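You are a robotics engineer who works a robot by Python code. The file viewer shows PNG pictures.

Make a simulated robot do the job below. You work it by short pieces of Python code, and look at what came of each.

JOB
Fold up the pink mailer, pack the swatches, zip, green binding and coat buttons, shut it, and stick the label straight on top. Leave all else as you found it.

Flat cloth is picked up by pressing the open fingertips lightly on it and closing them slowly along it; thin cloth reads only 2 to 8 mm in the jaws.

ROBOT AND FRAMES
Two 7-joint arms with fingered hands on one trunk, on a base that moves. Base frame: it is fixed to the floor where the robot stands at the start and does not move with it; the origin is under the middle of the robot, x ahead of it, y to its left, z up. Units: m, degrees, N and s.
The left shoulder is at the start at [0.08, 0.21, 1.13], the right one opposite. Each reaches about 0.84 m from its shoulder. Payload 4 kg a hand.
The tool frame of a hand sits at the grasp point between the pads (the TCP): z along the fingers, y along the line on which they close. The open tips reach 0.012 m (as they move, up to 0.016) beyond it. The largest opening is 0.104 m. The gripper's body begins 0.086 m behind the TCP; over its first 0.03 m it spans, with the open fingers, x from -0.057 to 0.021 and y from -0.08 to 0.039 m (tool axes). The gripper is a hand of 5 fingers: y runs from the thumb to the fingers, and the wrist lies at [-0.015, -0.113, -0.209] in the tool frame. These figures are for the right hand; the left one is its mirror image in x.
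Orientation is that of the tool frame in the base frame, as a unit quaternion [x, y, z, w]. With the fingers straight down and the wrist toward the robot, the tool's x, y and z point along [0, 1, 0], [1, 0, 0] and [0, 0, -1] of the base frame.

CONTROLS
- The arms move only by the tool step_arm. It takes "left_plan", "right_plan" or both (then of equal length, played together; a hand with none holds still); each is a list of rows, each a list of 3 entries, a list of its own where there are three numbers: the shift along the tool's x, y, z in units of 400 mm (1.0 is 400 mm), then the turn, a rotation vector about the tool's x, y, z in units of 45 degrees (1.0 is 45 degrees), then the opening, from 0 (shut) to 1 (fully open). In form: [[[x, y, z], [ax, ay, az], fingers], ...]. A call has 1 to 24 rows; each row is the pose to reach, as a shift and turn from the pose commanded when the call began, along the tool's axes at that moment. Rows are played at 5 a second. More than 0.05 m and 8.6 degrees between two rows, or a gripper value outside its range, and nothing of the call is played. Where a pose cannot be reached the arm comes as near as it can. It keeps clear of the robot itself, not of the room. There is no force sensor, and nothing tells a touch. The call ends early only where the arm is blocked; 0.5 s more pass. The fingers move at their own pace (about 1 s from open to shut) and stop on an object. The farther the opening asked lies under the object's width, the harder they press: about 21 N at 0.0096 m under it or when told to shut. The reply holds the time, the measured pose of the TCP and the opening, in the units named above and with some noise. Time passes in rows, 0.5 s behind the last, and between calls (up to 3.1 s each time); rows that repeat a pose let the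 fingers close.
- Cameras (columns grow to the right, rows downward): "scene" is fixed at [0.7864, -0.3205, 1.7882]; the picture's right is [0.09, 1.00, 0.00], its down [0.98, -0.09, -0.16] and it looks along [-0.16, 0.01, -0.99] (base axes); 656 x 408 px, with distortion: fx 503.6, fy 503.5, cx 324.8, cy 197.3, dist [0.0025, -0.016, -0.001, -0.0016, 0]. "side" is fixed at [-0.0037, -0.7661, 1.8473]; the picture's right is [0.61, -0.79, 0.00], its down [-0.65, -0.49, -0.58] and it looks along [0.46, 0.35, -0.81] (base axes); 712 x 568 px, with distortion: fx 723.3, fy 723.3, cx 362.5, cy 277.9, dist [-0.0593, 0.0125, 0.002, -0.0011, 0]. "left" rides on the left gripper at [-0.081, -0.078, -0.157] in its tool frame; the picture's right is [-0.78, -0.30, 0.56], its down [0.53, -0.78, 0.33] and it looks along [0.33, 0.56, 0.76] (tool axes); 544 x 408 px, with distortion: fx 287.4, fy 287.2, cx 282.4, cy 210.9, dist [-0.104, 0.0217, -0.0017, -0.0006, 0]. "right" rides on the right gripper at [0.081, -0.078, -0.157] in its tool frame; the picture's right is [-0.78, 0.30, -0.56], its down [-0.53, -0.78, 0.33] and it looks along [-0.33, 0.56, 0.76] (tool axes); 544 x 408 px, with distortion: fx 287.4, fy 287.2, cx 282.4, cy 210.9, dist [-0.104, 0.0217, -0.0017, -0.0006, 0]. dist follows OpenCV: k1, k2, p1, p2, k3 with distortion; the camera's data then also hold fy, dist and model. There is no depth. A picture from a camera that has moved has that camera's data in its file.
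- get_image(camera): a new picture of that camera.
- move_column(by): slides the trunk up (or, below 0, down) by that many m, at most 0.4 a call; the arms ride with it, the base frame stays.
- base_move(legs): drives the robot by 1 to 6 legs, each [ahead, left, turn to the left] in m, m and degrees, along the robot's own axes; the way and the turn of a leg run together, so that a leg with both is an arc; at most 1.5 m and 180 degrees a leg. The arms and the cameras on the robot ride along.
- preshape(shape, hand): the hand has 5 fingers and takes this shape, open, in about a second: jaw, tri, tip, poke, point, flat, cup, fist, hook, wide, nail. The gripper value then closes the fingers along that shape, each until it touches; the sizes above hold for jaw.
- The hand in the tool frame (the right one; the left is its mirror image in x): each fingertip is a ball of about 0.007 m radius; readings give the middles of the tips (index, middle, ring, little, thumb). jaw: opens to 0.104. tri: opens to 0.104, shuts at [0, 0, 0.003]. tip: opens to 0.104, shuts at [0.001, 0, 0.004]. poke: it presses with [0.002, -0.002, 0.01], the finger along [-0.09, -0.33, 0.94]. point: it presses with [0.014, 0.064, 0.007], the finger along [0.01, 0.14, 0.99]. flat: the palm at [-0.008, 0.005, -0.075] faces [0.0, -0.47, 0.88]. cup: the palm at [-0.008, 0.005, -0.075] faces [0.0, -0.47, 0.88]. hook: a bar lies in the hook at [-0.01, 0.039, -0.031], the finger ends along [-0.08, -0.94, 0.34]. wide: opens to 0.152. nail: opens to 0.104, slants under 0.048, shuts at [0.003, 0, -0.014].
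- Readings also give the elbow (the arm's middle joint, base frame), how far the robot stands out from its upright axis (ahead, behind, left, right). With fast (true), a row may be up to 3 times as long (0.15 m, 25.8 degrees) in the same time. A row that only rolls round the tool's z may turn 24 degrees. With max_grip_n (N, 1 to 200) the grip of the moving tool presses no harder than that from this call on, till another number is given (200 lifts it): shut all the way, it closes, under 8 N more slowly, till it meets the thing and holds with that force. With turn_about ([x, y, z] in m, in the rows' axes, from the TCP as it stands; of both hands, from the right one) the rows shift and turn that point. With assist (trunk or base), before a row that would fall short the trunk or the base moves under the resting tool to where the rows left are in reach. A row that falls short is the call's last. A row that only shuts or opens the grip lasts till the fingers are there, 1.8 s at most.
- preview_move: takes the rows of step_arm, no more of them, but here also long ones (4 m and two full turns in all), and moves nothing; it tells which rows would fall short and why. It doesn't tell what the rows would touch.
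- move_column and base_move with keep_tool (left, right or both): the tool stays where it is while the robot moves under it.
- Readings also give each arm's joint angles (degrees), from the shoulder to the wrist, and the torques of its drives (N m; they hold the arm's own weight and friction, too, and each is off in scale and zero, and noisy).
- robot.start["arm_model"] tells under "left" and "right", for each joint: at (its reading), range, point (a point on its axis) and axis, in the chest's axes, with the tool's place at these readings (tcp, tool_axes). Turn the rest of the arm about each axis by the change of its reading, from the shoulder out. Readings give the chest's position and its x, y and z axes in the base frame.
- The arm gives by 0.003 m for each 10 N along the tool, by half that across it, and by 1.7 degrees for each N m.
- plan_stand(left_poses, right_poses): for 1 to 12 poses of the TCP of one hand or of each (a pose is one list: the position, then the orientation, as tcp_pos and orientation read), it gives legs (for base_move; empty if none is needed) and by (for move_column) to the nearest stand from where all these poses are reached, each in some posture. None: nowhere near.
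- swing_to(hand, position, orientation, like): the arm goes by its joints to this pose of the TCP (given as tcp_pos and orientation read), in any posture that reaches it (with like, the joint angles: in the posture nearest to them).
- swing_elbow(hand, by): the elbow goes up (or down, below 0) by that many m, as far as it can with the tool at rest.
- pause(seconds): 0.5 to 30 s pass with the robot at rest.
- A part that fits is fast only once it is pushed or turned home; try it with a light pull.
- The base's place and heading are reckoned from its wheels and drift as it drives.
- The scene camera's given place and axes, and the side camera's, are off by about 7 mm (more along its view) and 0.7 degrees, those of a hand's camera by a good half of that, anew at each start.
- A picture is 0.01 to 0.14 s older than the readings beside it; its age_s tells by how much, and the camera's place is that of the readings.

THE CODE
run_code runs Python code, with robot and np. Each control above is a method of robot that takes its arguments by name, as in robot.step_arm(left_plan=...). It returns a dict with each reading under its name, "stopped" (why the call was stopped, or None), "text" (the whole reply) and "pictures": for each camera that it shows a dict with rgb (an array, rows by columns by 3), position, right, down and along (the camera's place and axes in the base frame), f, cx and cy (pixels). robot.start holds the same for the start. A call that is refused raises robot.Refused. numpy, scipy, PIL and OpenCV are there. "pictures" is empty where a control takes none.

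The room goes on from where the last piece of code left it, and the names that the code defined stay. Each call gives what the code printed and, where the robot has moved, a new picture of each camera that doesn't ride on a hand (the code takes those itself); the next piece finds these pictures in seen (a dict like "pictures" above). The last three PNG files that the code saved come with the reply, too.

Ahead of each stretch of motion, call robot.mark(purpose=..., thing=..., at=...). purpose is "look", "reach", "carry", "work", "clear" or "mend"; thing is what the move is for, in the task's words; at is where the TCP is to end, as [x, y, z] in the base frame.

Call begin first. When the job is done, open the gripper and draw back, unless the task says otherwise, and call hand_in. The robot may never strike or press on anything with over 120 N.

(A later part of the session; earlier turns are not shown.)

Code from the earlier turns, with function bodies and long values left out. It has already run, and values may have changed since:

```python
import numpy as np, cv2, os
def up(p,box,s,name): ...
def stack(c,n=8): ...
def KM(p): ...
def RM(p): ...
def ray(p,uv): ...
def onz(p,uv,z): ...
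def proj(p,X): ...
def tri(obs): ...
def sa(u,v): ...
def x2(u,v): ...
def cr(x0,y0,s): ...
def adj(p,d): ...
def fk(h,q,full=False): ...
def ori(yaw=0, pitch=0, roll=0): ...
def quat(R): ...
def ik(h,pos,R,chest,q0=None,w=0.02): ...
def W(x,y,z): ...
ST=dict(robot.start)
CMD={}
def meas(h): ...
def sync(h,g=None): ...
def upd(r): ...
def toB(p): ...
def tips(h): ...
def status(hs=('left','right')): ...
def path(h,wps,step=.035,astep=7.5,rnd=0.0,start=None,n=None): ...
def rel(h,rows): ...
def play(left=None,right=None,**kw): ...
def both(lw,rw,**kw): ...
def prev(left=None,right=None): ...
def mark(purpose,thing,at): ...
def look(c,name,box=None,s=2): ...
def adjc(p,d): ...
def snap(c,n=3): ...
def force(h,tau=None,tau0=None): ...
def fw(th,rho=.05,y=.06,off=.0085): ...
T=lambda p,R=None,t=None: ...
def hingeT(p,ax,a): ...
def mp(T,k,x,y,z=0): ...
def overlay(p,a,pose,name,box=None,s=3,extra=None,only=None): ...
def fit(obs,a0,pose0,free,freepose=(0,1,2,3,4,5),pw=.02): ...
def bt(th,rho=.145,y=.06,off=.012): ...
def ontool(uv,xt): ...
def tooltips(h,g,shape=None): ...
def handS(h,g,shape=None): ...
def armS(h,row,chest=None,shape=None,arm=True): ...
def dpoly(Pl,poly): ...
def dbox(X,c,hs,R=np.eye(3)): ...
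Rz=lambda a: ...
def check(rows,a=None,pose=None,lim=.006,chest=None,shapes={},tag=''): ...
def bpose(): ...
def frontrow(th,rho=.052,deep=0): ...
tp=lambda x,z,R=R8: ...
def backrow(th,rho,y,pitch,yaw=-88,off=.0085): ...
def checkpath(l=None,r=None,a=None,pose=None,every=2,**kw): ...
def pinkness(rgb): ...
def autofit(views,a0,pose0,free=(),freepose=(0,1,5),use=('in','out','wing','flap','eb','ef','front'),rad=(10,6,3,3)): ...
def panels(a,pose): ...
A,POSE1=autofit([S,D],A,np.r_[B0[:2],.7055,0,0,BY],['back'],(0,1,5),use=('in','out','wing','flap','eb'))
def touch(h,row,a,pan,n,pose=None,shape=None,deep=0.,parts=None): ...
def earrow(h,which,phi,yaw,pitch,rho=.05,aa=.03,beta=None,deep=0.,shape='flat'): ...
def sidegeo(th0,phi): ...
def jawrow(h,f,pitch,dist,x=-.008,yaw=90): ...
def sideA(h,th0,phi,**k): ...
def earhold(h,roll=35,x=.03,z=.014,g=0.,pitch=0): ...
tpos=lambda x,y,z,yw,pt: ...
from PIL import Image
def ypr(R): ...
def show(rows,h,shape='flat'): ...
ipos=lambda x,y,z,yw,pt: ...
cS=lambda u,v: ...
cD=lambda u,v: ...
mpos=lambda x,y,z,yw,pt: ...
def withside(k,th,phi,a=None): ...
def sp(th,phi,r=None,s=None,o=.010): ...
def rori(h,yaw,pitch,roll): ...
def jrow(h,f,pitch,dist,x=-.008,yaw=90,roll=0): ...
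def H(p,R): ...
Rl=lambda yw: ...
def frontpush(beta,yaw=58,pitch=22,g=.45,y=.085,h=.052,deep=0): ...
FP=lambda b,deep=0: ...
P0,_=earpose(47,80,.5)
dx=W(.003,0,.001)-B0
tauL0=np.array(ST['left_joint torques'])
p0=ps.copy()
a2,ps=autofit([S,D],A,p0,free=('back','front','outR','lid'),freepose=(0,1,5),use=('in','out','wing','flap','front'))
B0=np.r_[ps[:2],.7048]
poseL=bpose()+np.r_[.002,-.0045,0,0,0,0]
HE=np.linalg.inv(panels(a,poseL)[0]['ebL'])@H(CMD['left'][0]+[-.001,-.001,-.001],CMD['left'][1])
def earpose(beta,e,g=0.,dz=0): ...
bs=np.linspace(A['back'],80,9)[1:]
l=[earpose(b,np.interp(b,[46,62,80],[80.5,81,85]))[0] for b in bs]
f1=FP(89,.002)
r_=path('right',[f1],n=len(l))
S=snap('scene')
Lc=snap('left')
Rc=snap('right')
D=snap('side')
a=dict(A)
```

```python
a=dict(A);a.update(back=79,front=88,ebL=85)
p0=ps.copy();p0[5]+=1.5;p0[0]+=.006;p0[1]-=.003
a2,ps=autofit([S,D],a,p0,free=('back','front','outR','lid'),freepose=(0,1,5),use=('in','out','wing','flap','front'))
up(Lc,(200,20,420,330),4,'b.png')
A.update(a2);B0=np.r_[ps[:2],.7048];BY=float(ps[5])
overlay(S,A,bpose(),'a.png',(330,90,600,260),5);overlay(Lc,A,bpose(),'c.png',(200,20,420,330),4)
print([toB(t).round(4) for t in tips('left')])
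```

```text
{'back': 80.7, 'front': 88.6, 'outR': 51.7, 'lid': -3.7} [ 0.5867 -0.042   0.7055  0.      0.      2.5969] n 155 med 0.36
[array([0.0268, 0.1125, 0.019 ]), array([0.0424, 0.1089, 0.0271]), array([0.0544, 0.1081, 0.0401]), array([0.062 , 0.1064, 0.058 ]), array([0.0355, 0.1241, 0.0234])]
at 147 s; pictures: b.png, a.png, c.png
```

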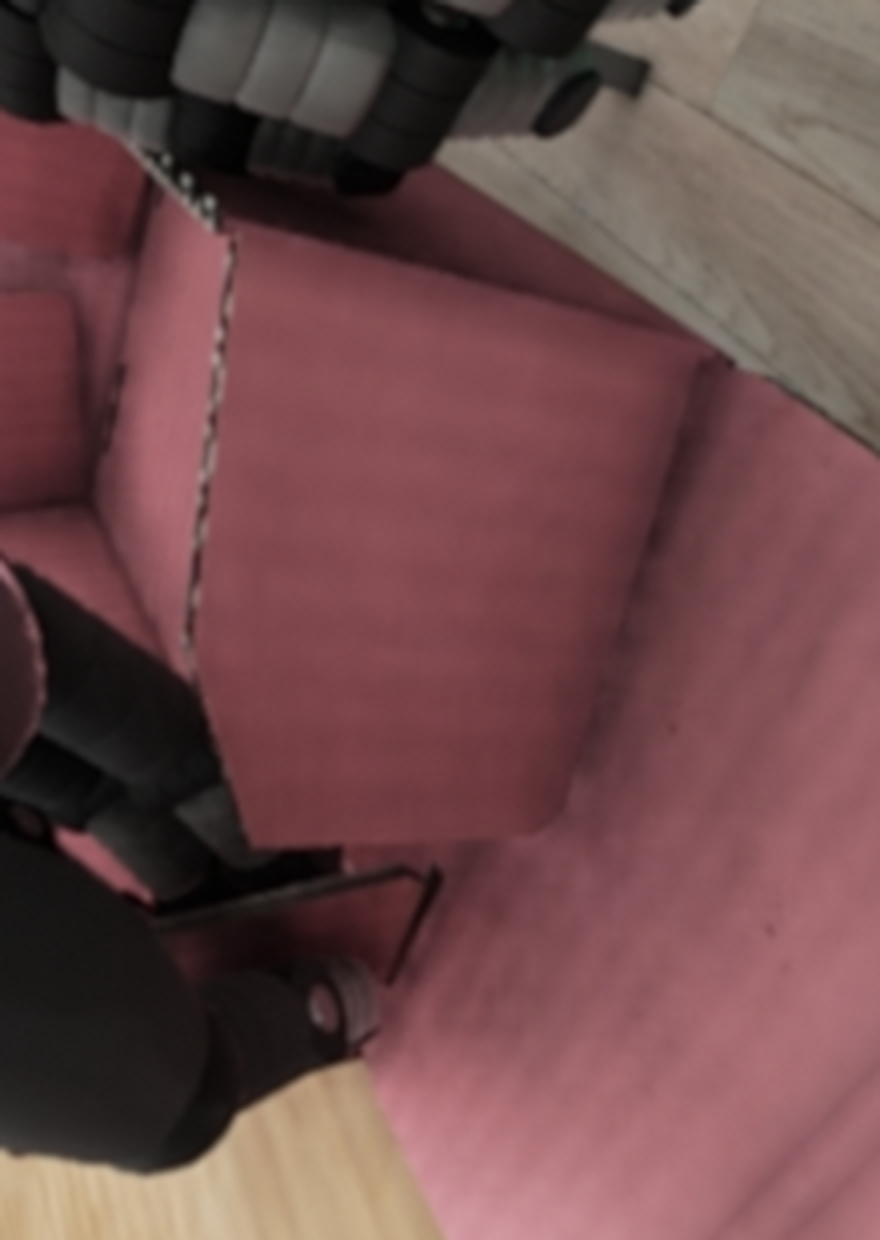

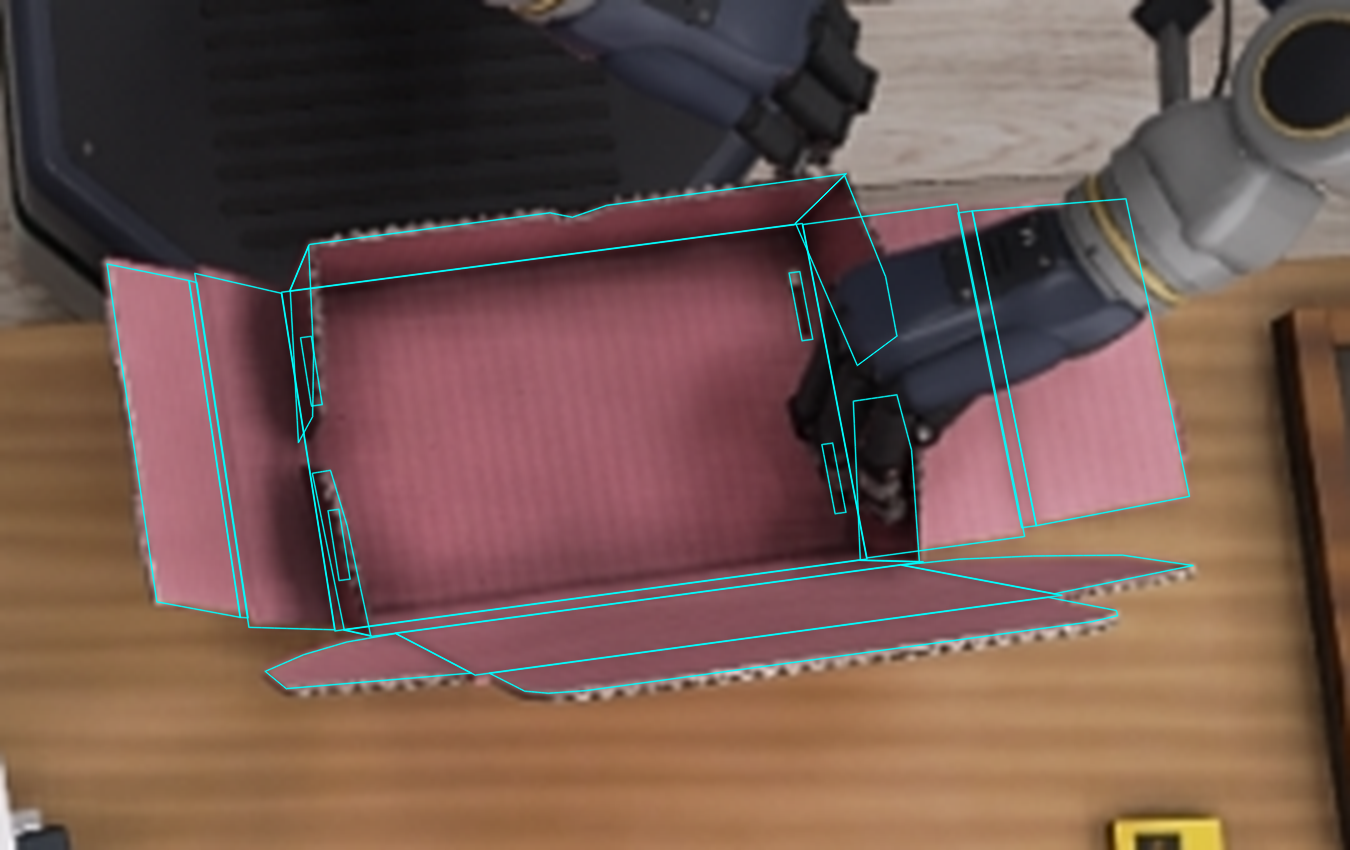

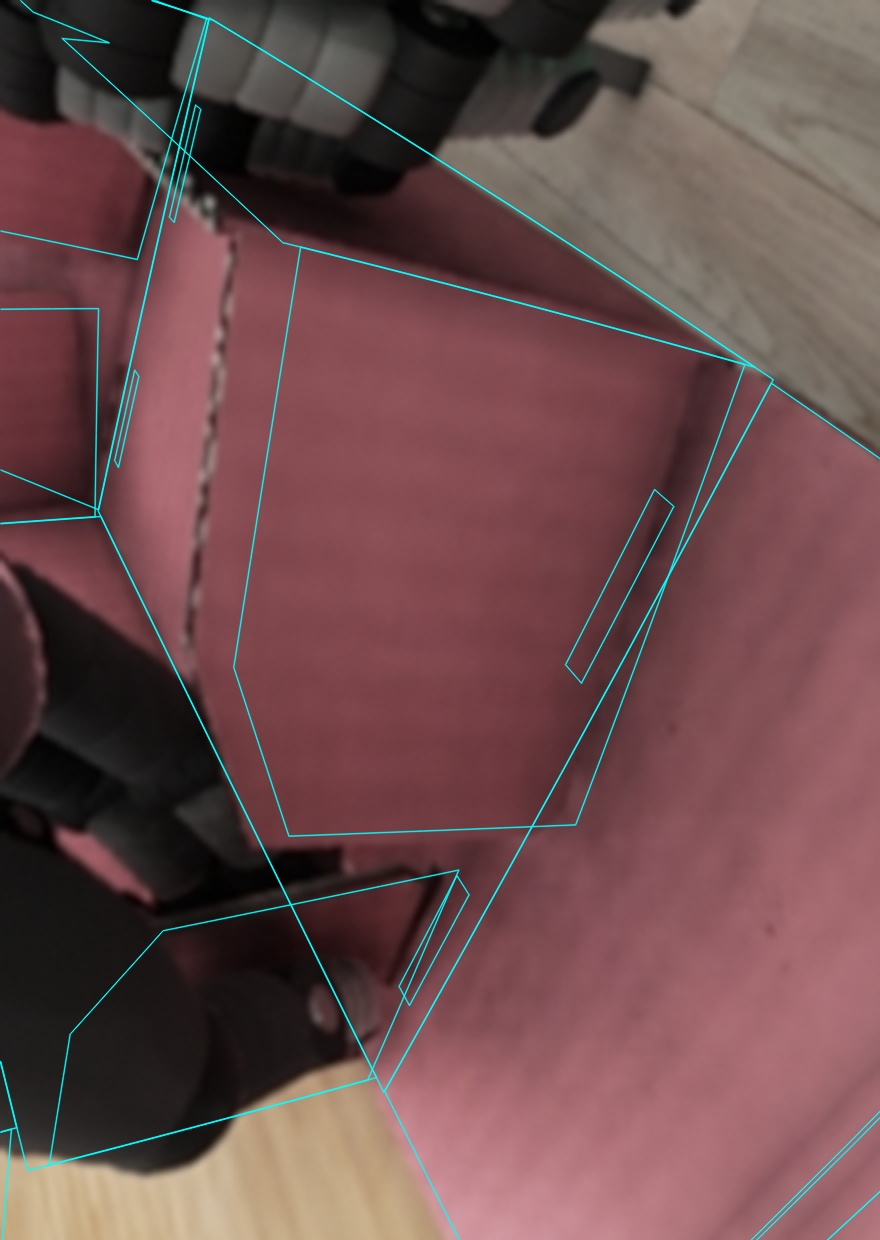

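```python
poseL=bpose()+np.r_[.001,-.001,0,0,0,0]
a=dict(A);a.update(ebL=84,back=80)
HE=np.linalg.inv(panels(a,poseL)[0]['ebL'])@H(CMD['left'][0]+[-.001,-.001,-.001],CMD['left'][1])
def eartool(row,a):
    T_,_=panels(a,poseL);return [((mp(T_,'efL',-.076-h,.1133+d,-.0014)-row[0])@row[1]).round(3) for d,h in((.02,.069),(.035,.068),(.046,.067),(.069,.054))]
for b,e in((80,84),(85,86),(88,88),(90,88),(90,92)):
    row,a=earpose(b,e);a.update(front=90,efL=77);print(b,e,toB(row[0]),eartool(row,a))
    check({'left':row},a,poseL,lim=.008)
Sx,N=handS('left',0);p=meas('left');X=p[0]+Sx[:,:3]@p[1].T
im=np.array(Image.fromarray(Lc['rgb']).resize((1088,816),Image.LANCZOS))
for x,s,n in zip(X,Sx,N):
    if n in('cam','wrist'): continue
    u=proj(Lc,x)[0]*2+.5;z=np.linalg.norm(x-Lc['position']);cv2.circle(im,(int(u[0]),int(u[1])),int(2*287*s[3]/z),(0,255,0) if n=='palm' else (255,255,0),1)
Image.fromarray(im).save('b.png')
```

```text
80 84 [0.0344 0.1171 0.0248] [array([-0.052,  0.015, -0.085]), array([-0.041,  0.009, -0.077]), array([-0.033,  0.004, -0.07 ]), array([-0.022, -0.005, -0.048])]
 l/ebL:thumbTip-2,indexTip-1,middleTip+1,ringTip+4
85 86 [0.0324 0.1154 0.021 ] [array([-0.041,  0.009, -0.091]), array([-0.031,  0.003, -0.082]), array([-0.023, -0.001, -0.075]), array([-0.014, -0.009, -0.051])]
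 l/base:indexTip+7 | l/ebL:thumbTip-2,indexTip-1,middleTip+1,ringTip+4
88 88 [0.0313 0.1138 0.0185] [array([-0.034,  0.003, -0.095]), array([-0.024, -0.002, -0.085]), array([-0.017, -0.006, -0.077]), array([-0.009, -0.013, -0.053])]
 l/table:indexTip+7 | l/base:indexTip+4 | l/efL:palm+3,thumb+6 | l/ebL:thumbTip-2,indexTip-1,middleTip+1,ringTip+4 | l/outL:indexTip+7
90 88 [0.0307 0.1138 0.0169] [array([-0.03 ,  0.002, -0.097]), array([-0.02 , -0.003, -0.086]), array([-0.013, -0.006, -0.078]), array([-0.006, -0.013, -0.054])]
 l/table:indexTip+5 | l/base:indexTip+2 | l/efL:palm-1,thumb+5 | l/ebL:thumbTip-2,indexTip-1,middleTip+1,ringTip+4 | l/outL:indexTip+5
90 92 [0.0308 0.1105 0.0169] [array([-0.03 , -0.007, -0.097]), array([-0.02 , -0.011, -0.086]), array([-0.013, -0.014, -0.078]), array([-0.006, -0.019, -0.053])]
 l/table:indexTip+5 | l/base:indexTip+2 | l/efL:thumb-1,palm+3 | l/ebL:thumbTip-2,indexTip-0,middleTip+1,ringTip+4 | l/outL:indexTip+8
at 147 s; pictures: b.png
```

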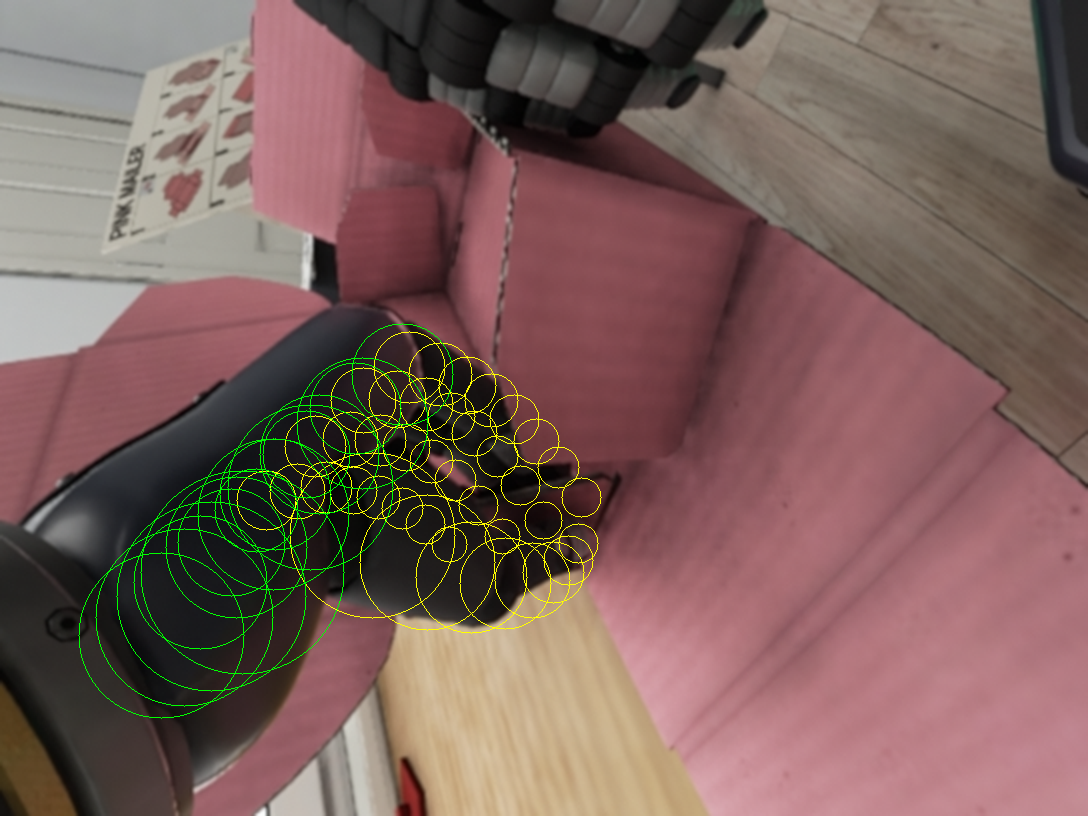

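```python
l=[earpose(b,e,0,dz)[0] for b,e,dz in((83,85,0),(86,86.5,-.001),(88,87,-.002),(89.5,87,-.003))]
mark('work','pink mailer (front and back walls)',l[-1][0])
ok=play(l);status()
print(np.array(ST['left_fingertips']),[toB(t).round(4) for t in tips('left')])
S=snap('scene');Lc=snap('left');D=snap('side')
a=dict(A);a.update(back=88,front=89,ebL=87)
a2,ps=autofit([S,D],a,ps,free=('back','front','outR','lid'),freepose=(0,1,5),use=('in','out','wing','flap','front'))
overlay(S,a2,ps,'a.png',(330,90,600,260),5);up(Lc,(100,0,420,330),3,'b.png');overlay(D,a2,ps,'c.png',(160,60,400,320),4)
```

```text
t 148.1 stopped None chest [0.2087, 0.0003, 1.1791]
left tcp [0.6098 0.0734 0.7202] B [0.0283 0.1142 0.0154] err mm [-2.6 -0.5  1.1] ang [ 0.1 -0.3  0. ] w 0.0001
   q [-9.9, -15.0, 2.6, 100.9, 43.0, -53.3, -119.3] tau [-0.18, 1.4, 0.07, 5.2, 0.42, 0.39, 0.15] elbow [0.1965, 0.2246, 0.8942]
right tcp [0.4459 0.0416 0.7304] B [-0.1369  0.0898  0.0256] err mm [ 0.8  0.  -1.3] ang [ 0.3 -0.   0.1] w 0.0472
   q [18.3, -38.0, -24.6, 108.3, 45.9, -57.1, -89.1] tau [0.25, -1.9, -2.32, 5.76, 0.87, -0.03, 0.02] elbow [0.0947, -0.155, 0.9537]
[[-0.0036  0.0075  0.0026]
 [ 0.0109  0.0047  0.0029]
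 [ 0.0277  0.0019  0.0003]
 [ 0.0427  0.0029 -0.0115]
 [ 0.0003 -0.0065  0.0028]] [array([0.0264, 0.1072, 0.0106]), array([0.0376, 0.1079, 0.0201]), array([0.0486, 0.1083, 0.0334]), array([0.0517, 0.1057, 0.0521]), array([0.0312, 0.1205, 0.0139])]
{'back': 90.8, 'front': 87.1, 'outR': 50.2, 'lid': -7.5} [ 0.5933 -0.0365  0.7055  0.      0.      4.5614] n 156 med 0.63
at 148 s; pictures: scene, side, a.png, b.png, c.png
```

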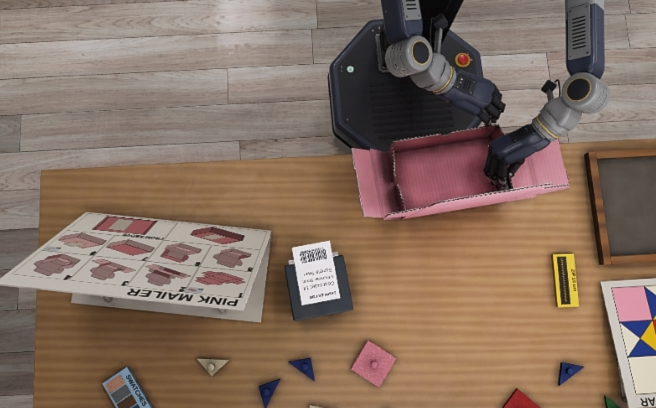

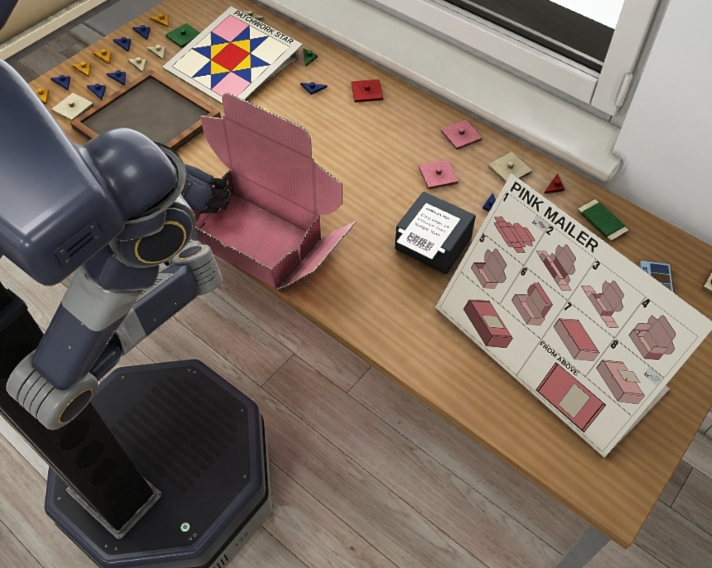

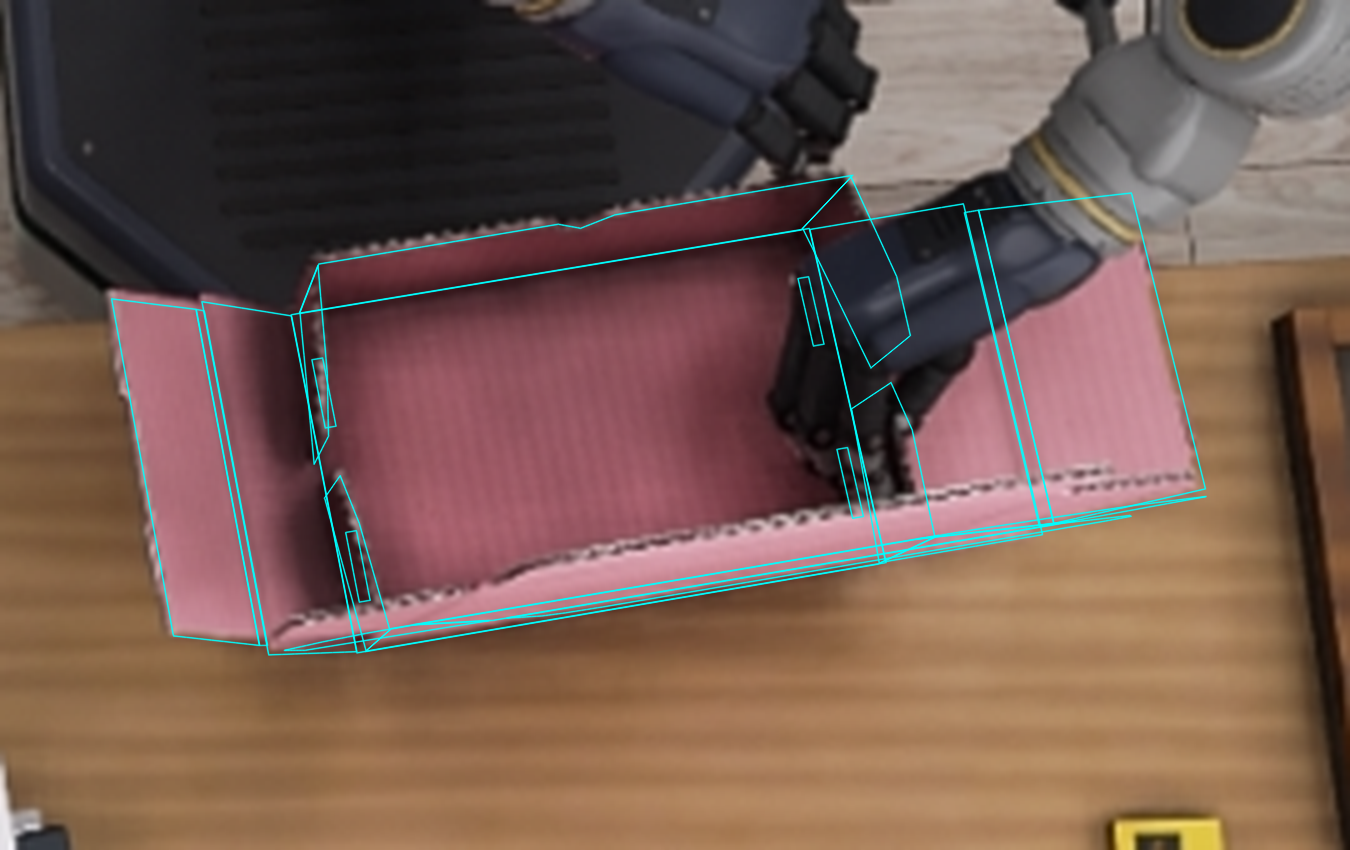

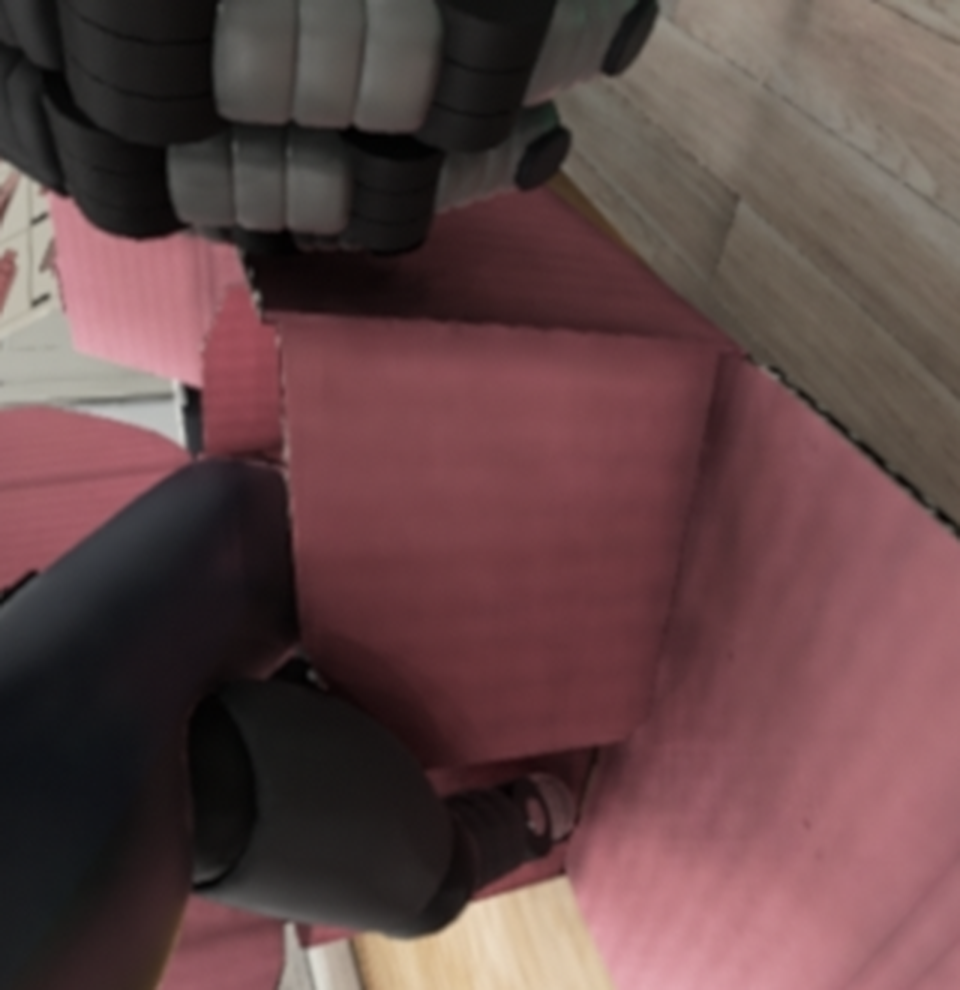

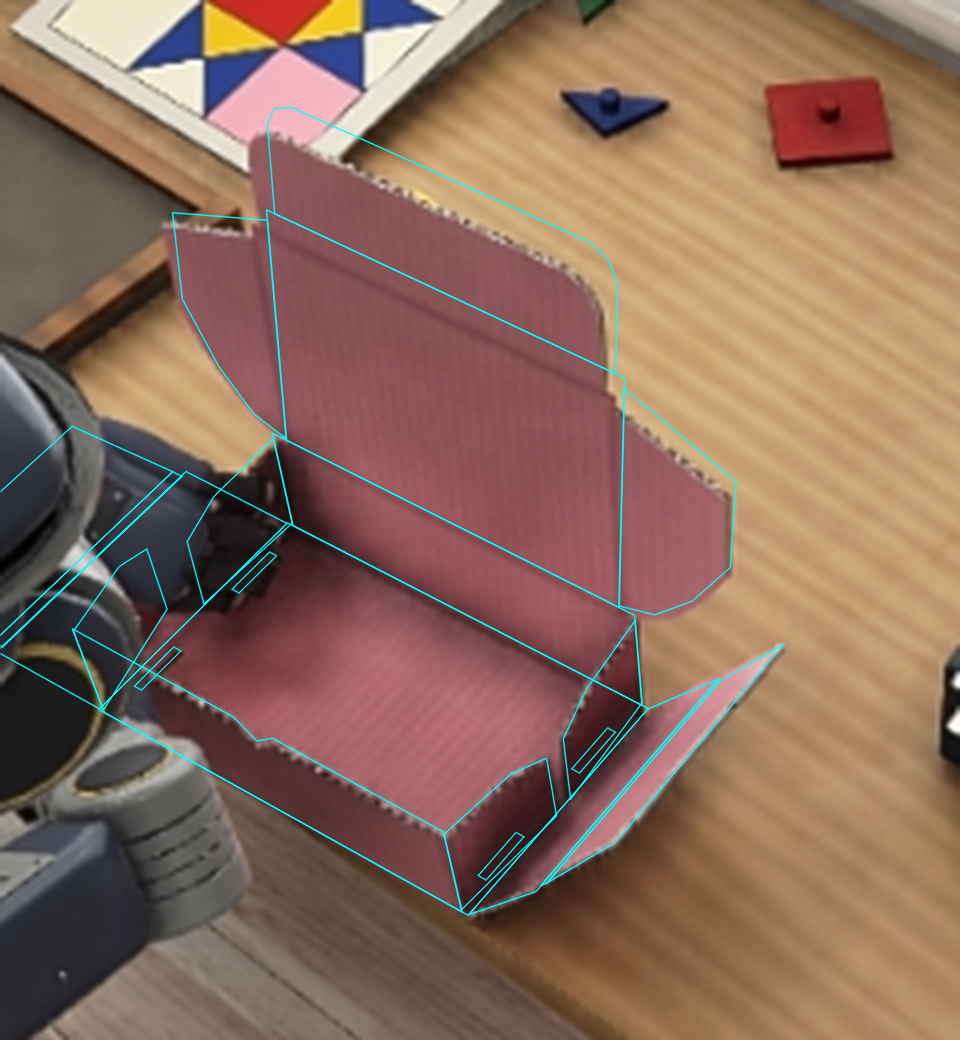

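```python
a=dict(A);a.update(back=90,front=89,ebL=87,lid=-2,outR=50)
a1,ps=autofit([S,D],a,ps,free=('front','outR'),freepose=(0,1,5),use=('in','out','front'))
a2,_=autofit([D],a1,ps,free=('back','lid'),freepose=(),use=('wing','flap'))
overlay(S,a2,ps,'a.png',(330,90,600,260),5);overlay(D,a2,ps,'c.png',(160,60,400,320),4);overlay(Lc,a2,ps,'b.png',(100,0,420,330),3)
```

```text
{'front': 128.5, 'outR': 50.3} [ 0.5931 -0.0368  0.7055  0.      0.      4.3897] n 87 med 0.36
{'back': 90.5, 'lid': -1.5} [ 0.5931 -0.0368  0.7055  0.      0.      4.3897] n 50 med 0.41
at 148 s; pictures: a.png, c.png, b.png
```

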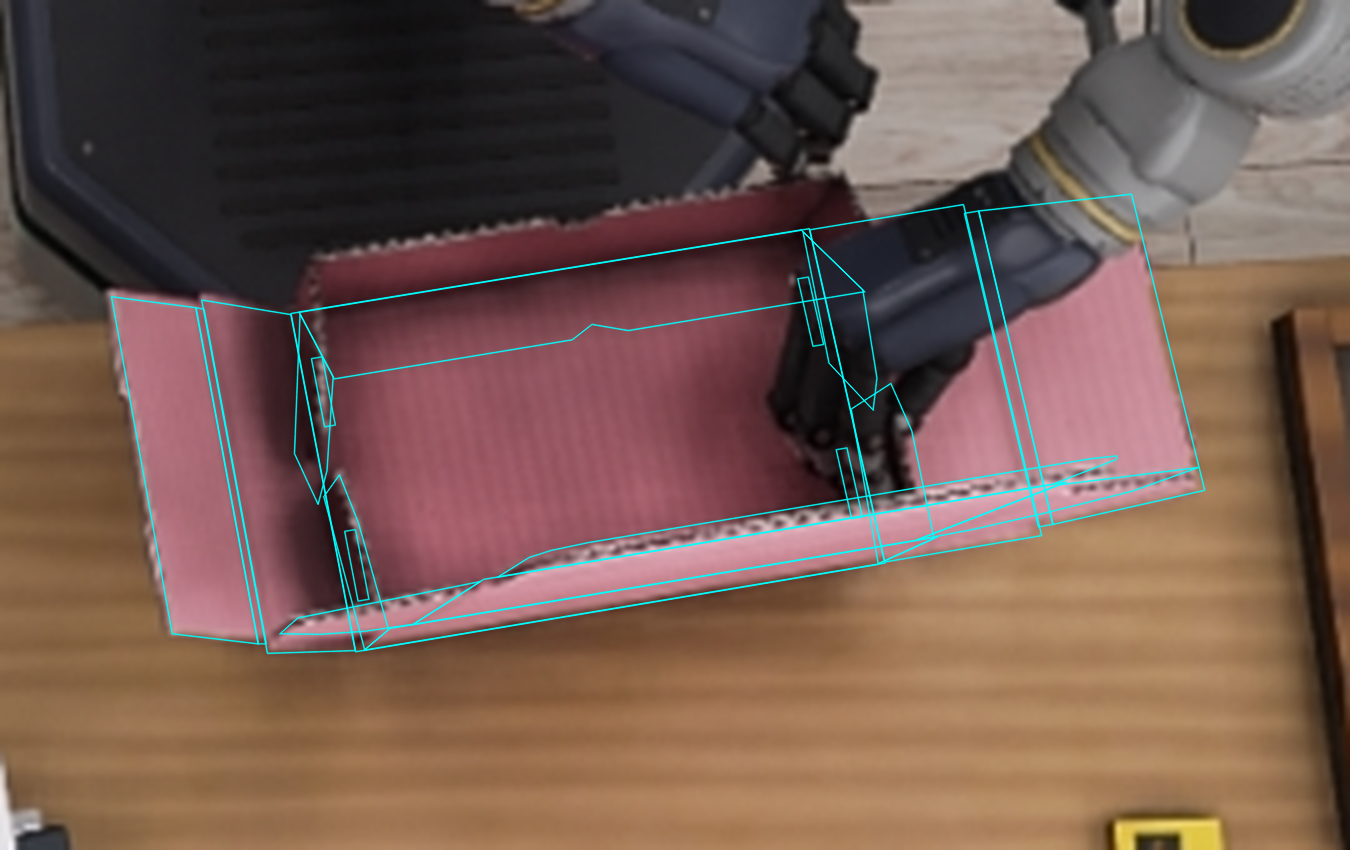

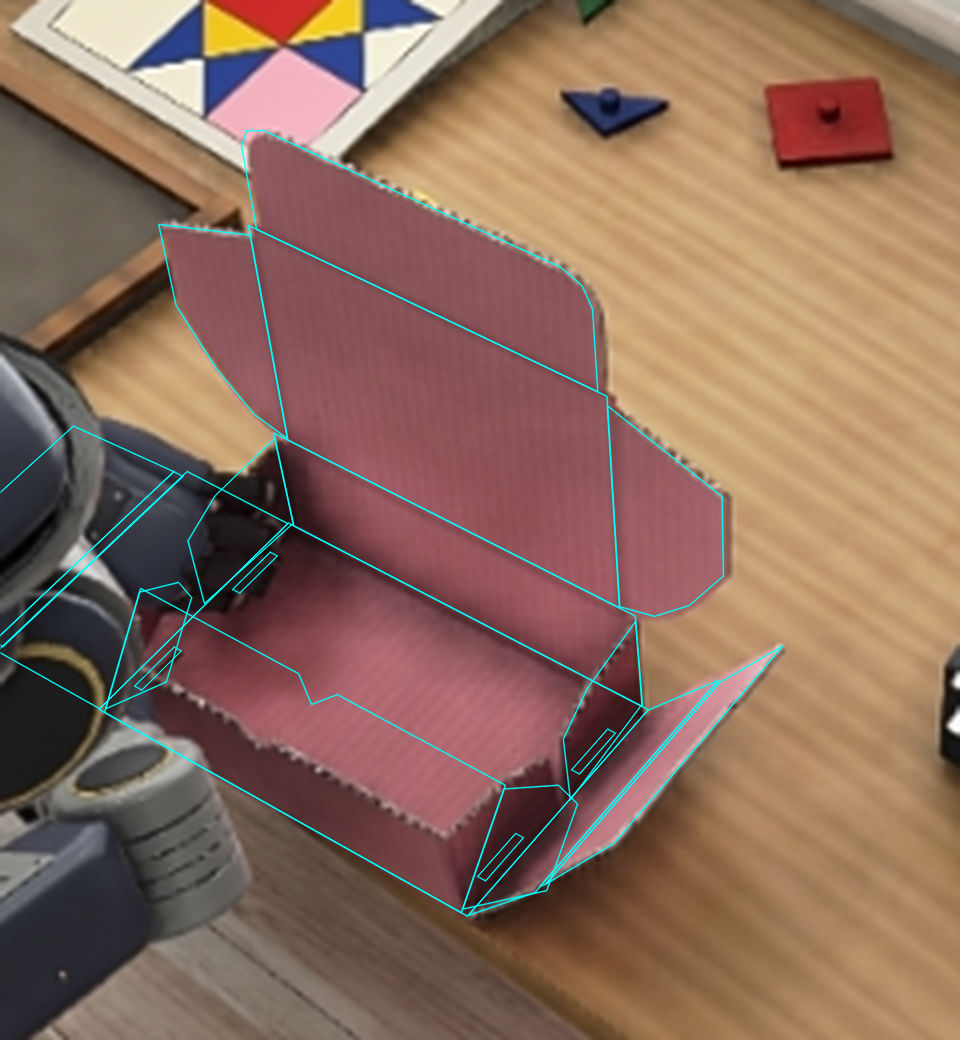

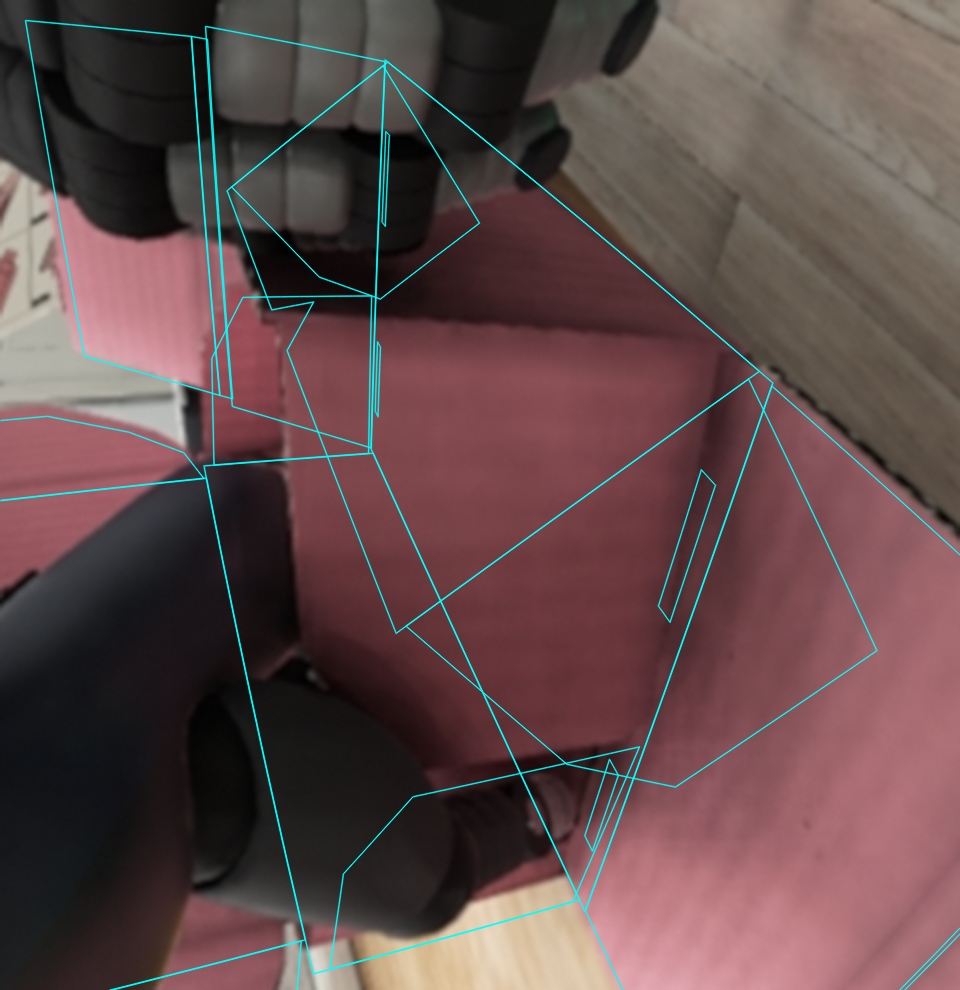

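```python
a2['front']=88;A.update(a2);B0=np.r_[ps[:2],.7048];BY=float(ps[5])
c=CMD['right'];e1=[c[0]+W(-.012,-.002,0)-B0,c[1],.45];e2=[c[0]+W(-.026,-.022,0)-B0,c[1],.45]
mark('clear','pink mailer (front wall)',e2[0])
ok=play(right=[e1,e2]);status()
print([toB(t).round(4) for t in tips('left')])
S=snap('scene');Lc=snap('left');D=snap('side')
overlay(S,A,ps,'a.png',(330,90,600,260),5);up(Lc,(100,0,420,330),3,'b.png');overlay(D,A,ps,'c.png',(160,60,400,320),4)
```

```text
t 148.9 stopped None chest [0.2096, -0.0002, 1.1786]
left tcp [0.6097 0.0733 0.7199] B [0.025  0.1085 0.0151] err mm [-2.7 -0.6  0.8] ang [ 0.1 -0.3 -0.1] w 0.0002
   q [-9.9, -15.0, 2.6, 101.0, 42.9, -53.4, -119.2] tau [0.08, 1.34, 0.22, 5.67, 0.39, 0.36, 0.21] elbow [0.1937, 0.2266, 0.8931]
right tcp [0.4204 0.0172 0.7306] B [-0.168   0.0671  0.0258] err mm [-0.4 -0.4 -1.1] ang [ 0.5 -0.   0.1] w 0.0472
   q [16.3, -43.3, -17.5, 111.0, 50.7, -59.4, -95.8] tau [0.39, -2.02, -2.71, 5.47, 0.79, -0.18, 0.1] elbow [0.0765, -0.1512, 0.9716]
[array([0.0229, 0.1016, 0.0103]), array([0.0341, 0.1019, 0.0199]), array([0.0451, 0.102 , 0.0331]), array([0.0481, 0.0993, 0.0518]), array([0.0282, 0.1147, 0.0136])]
at 149 s; pictures: scene, side, a.png, b.png, c.png
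```

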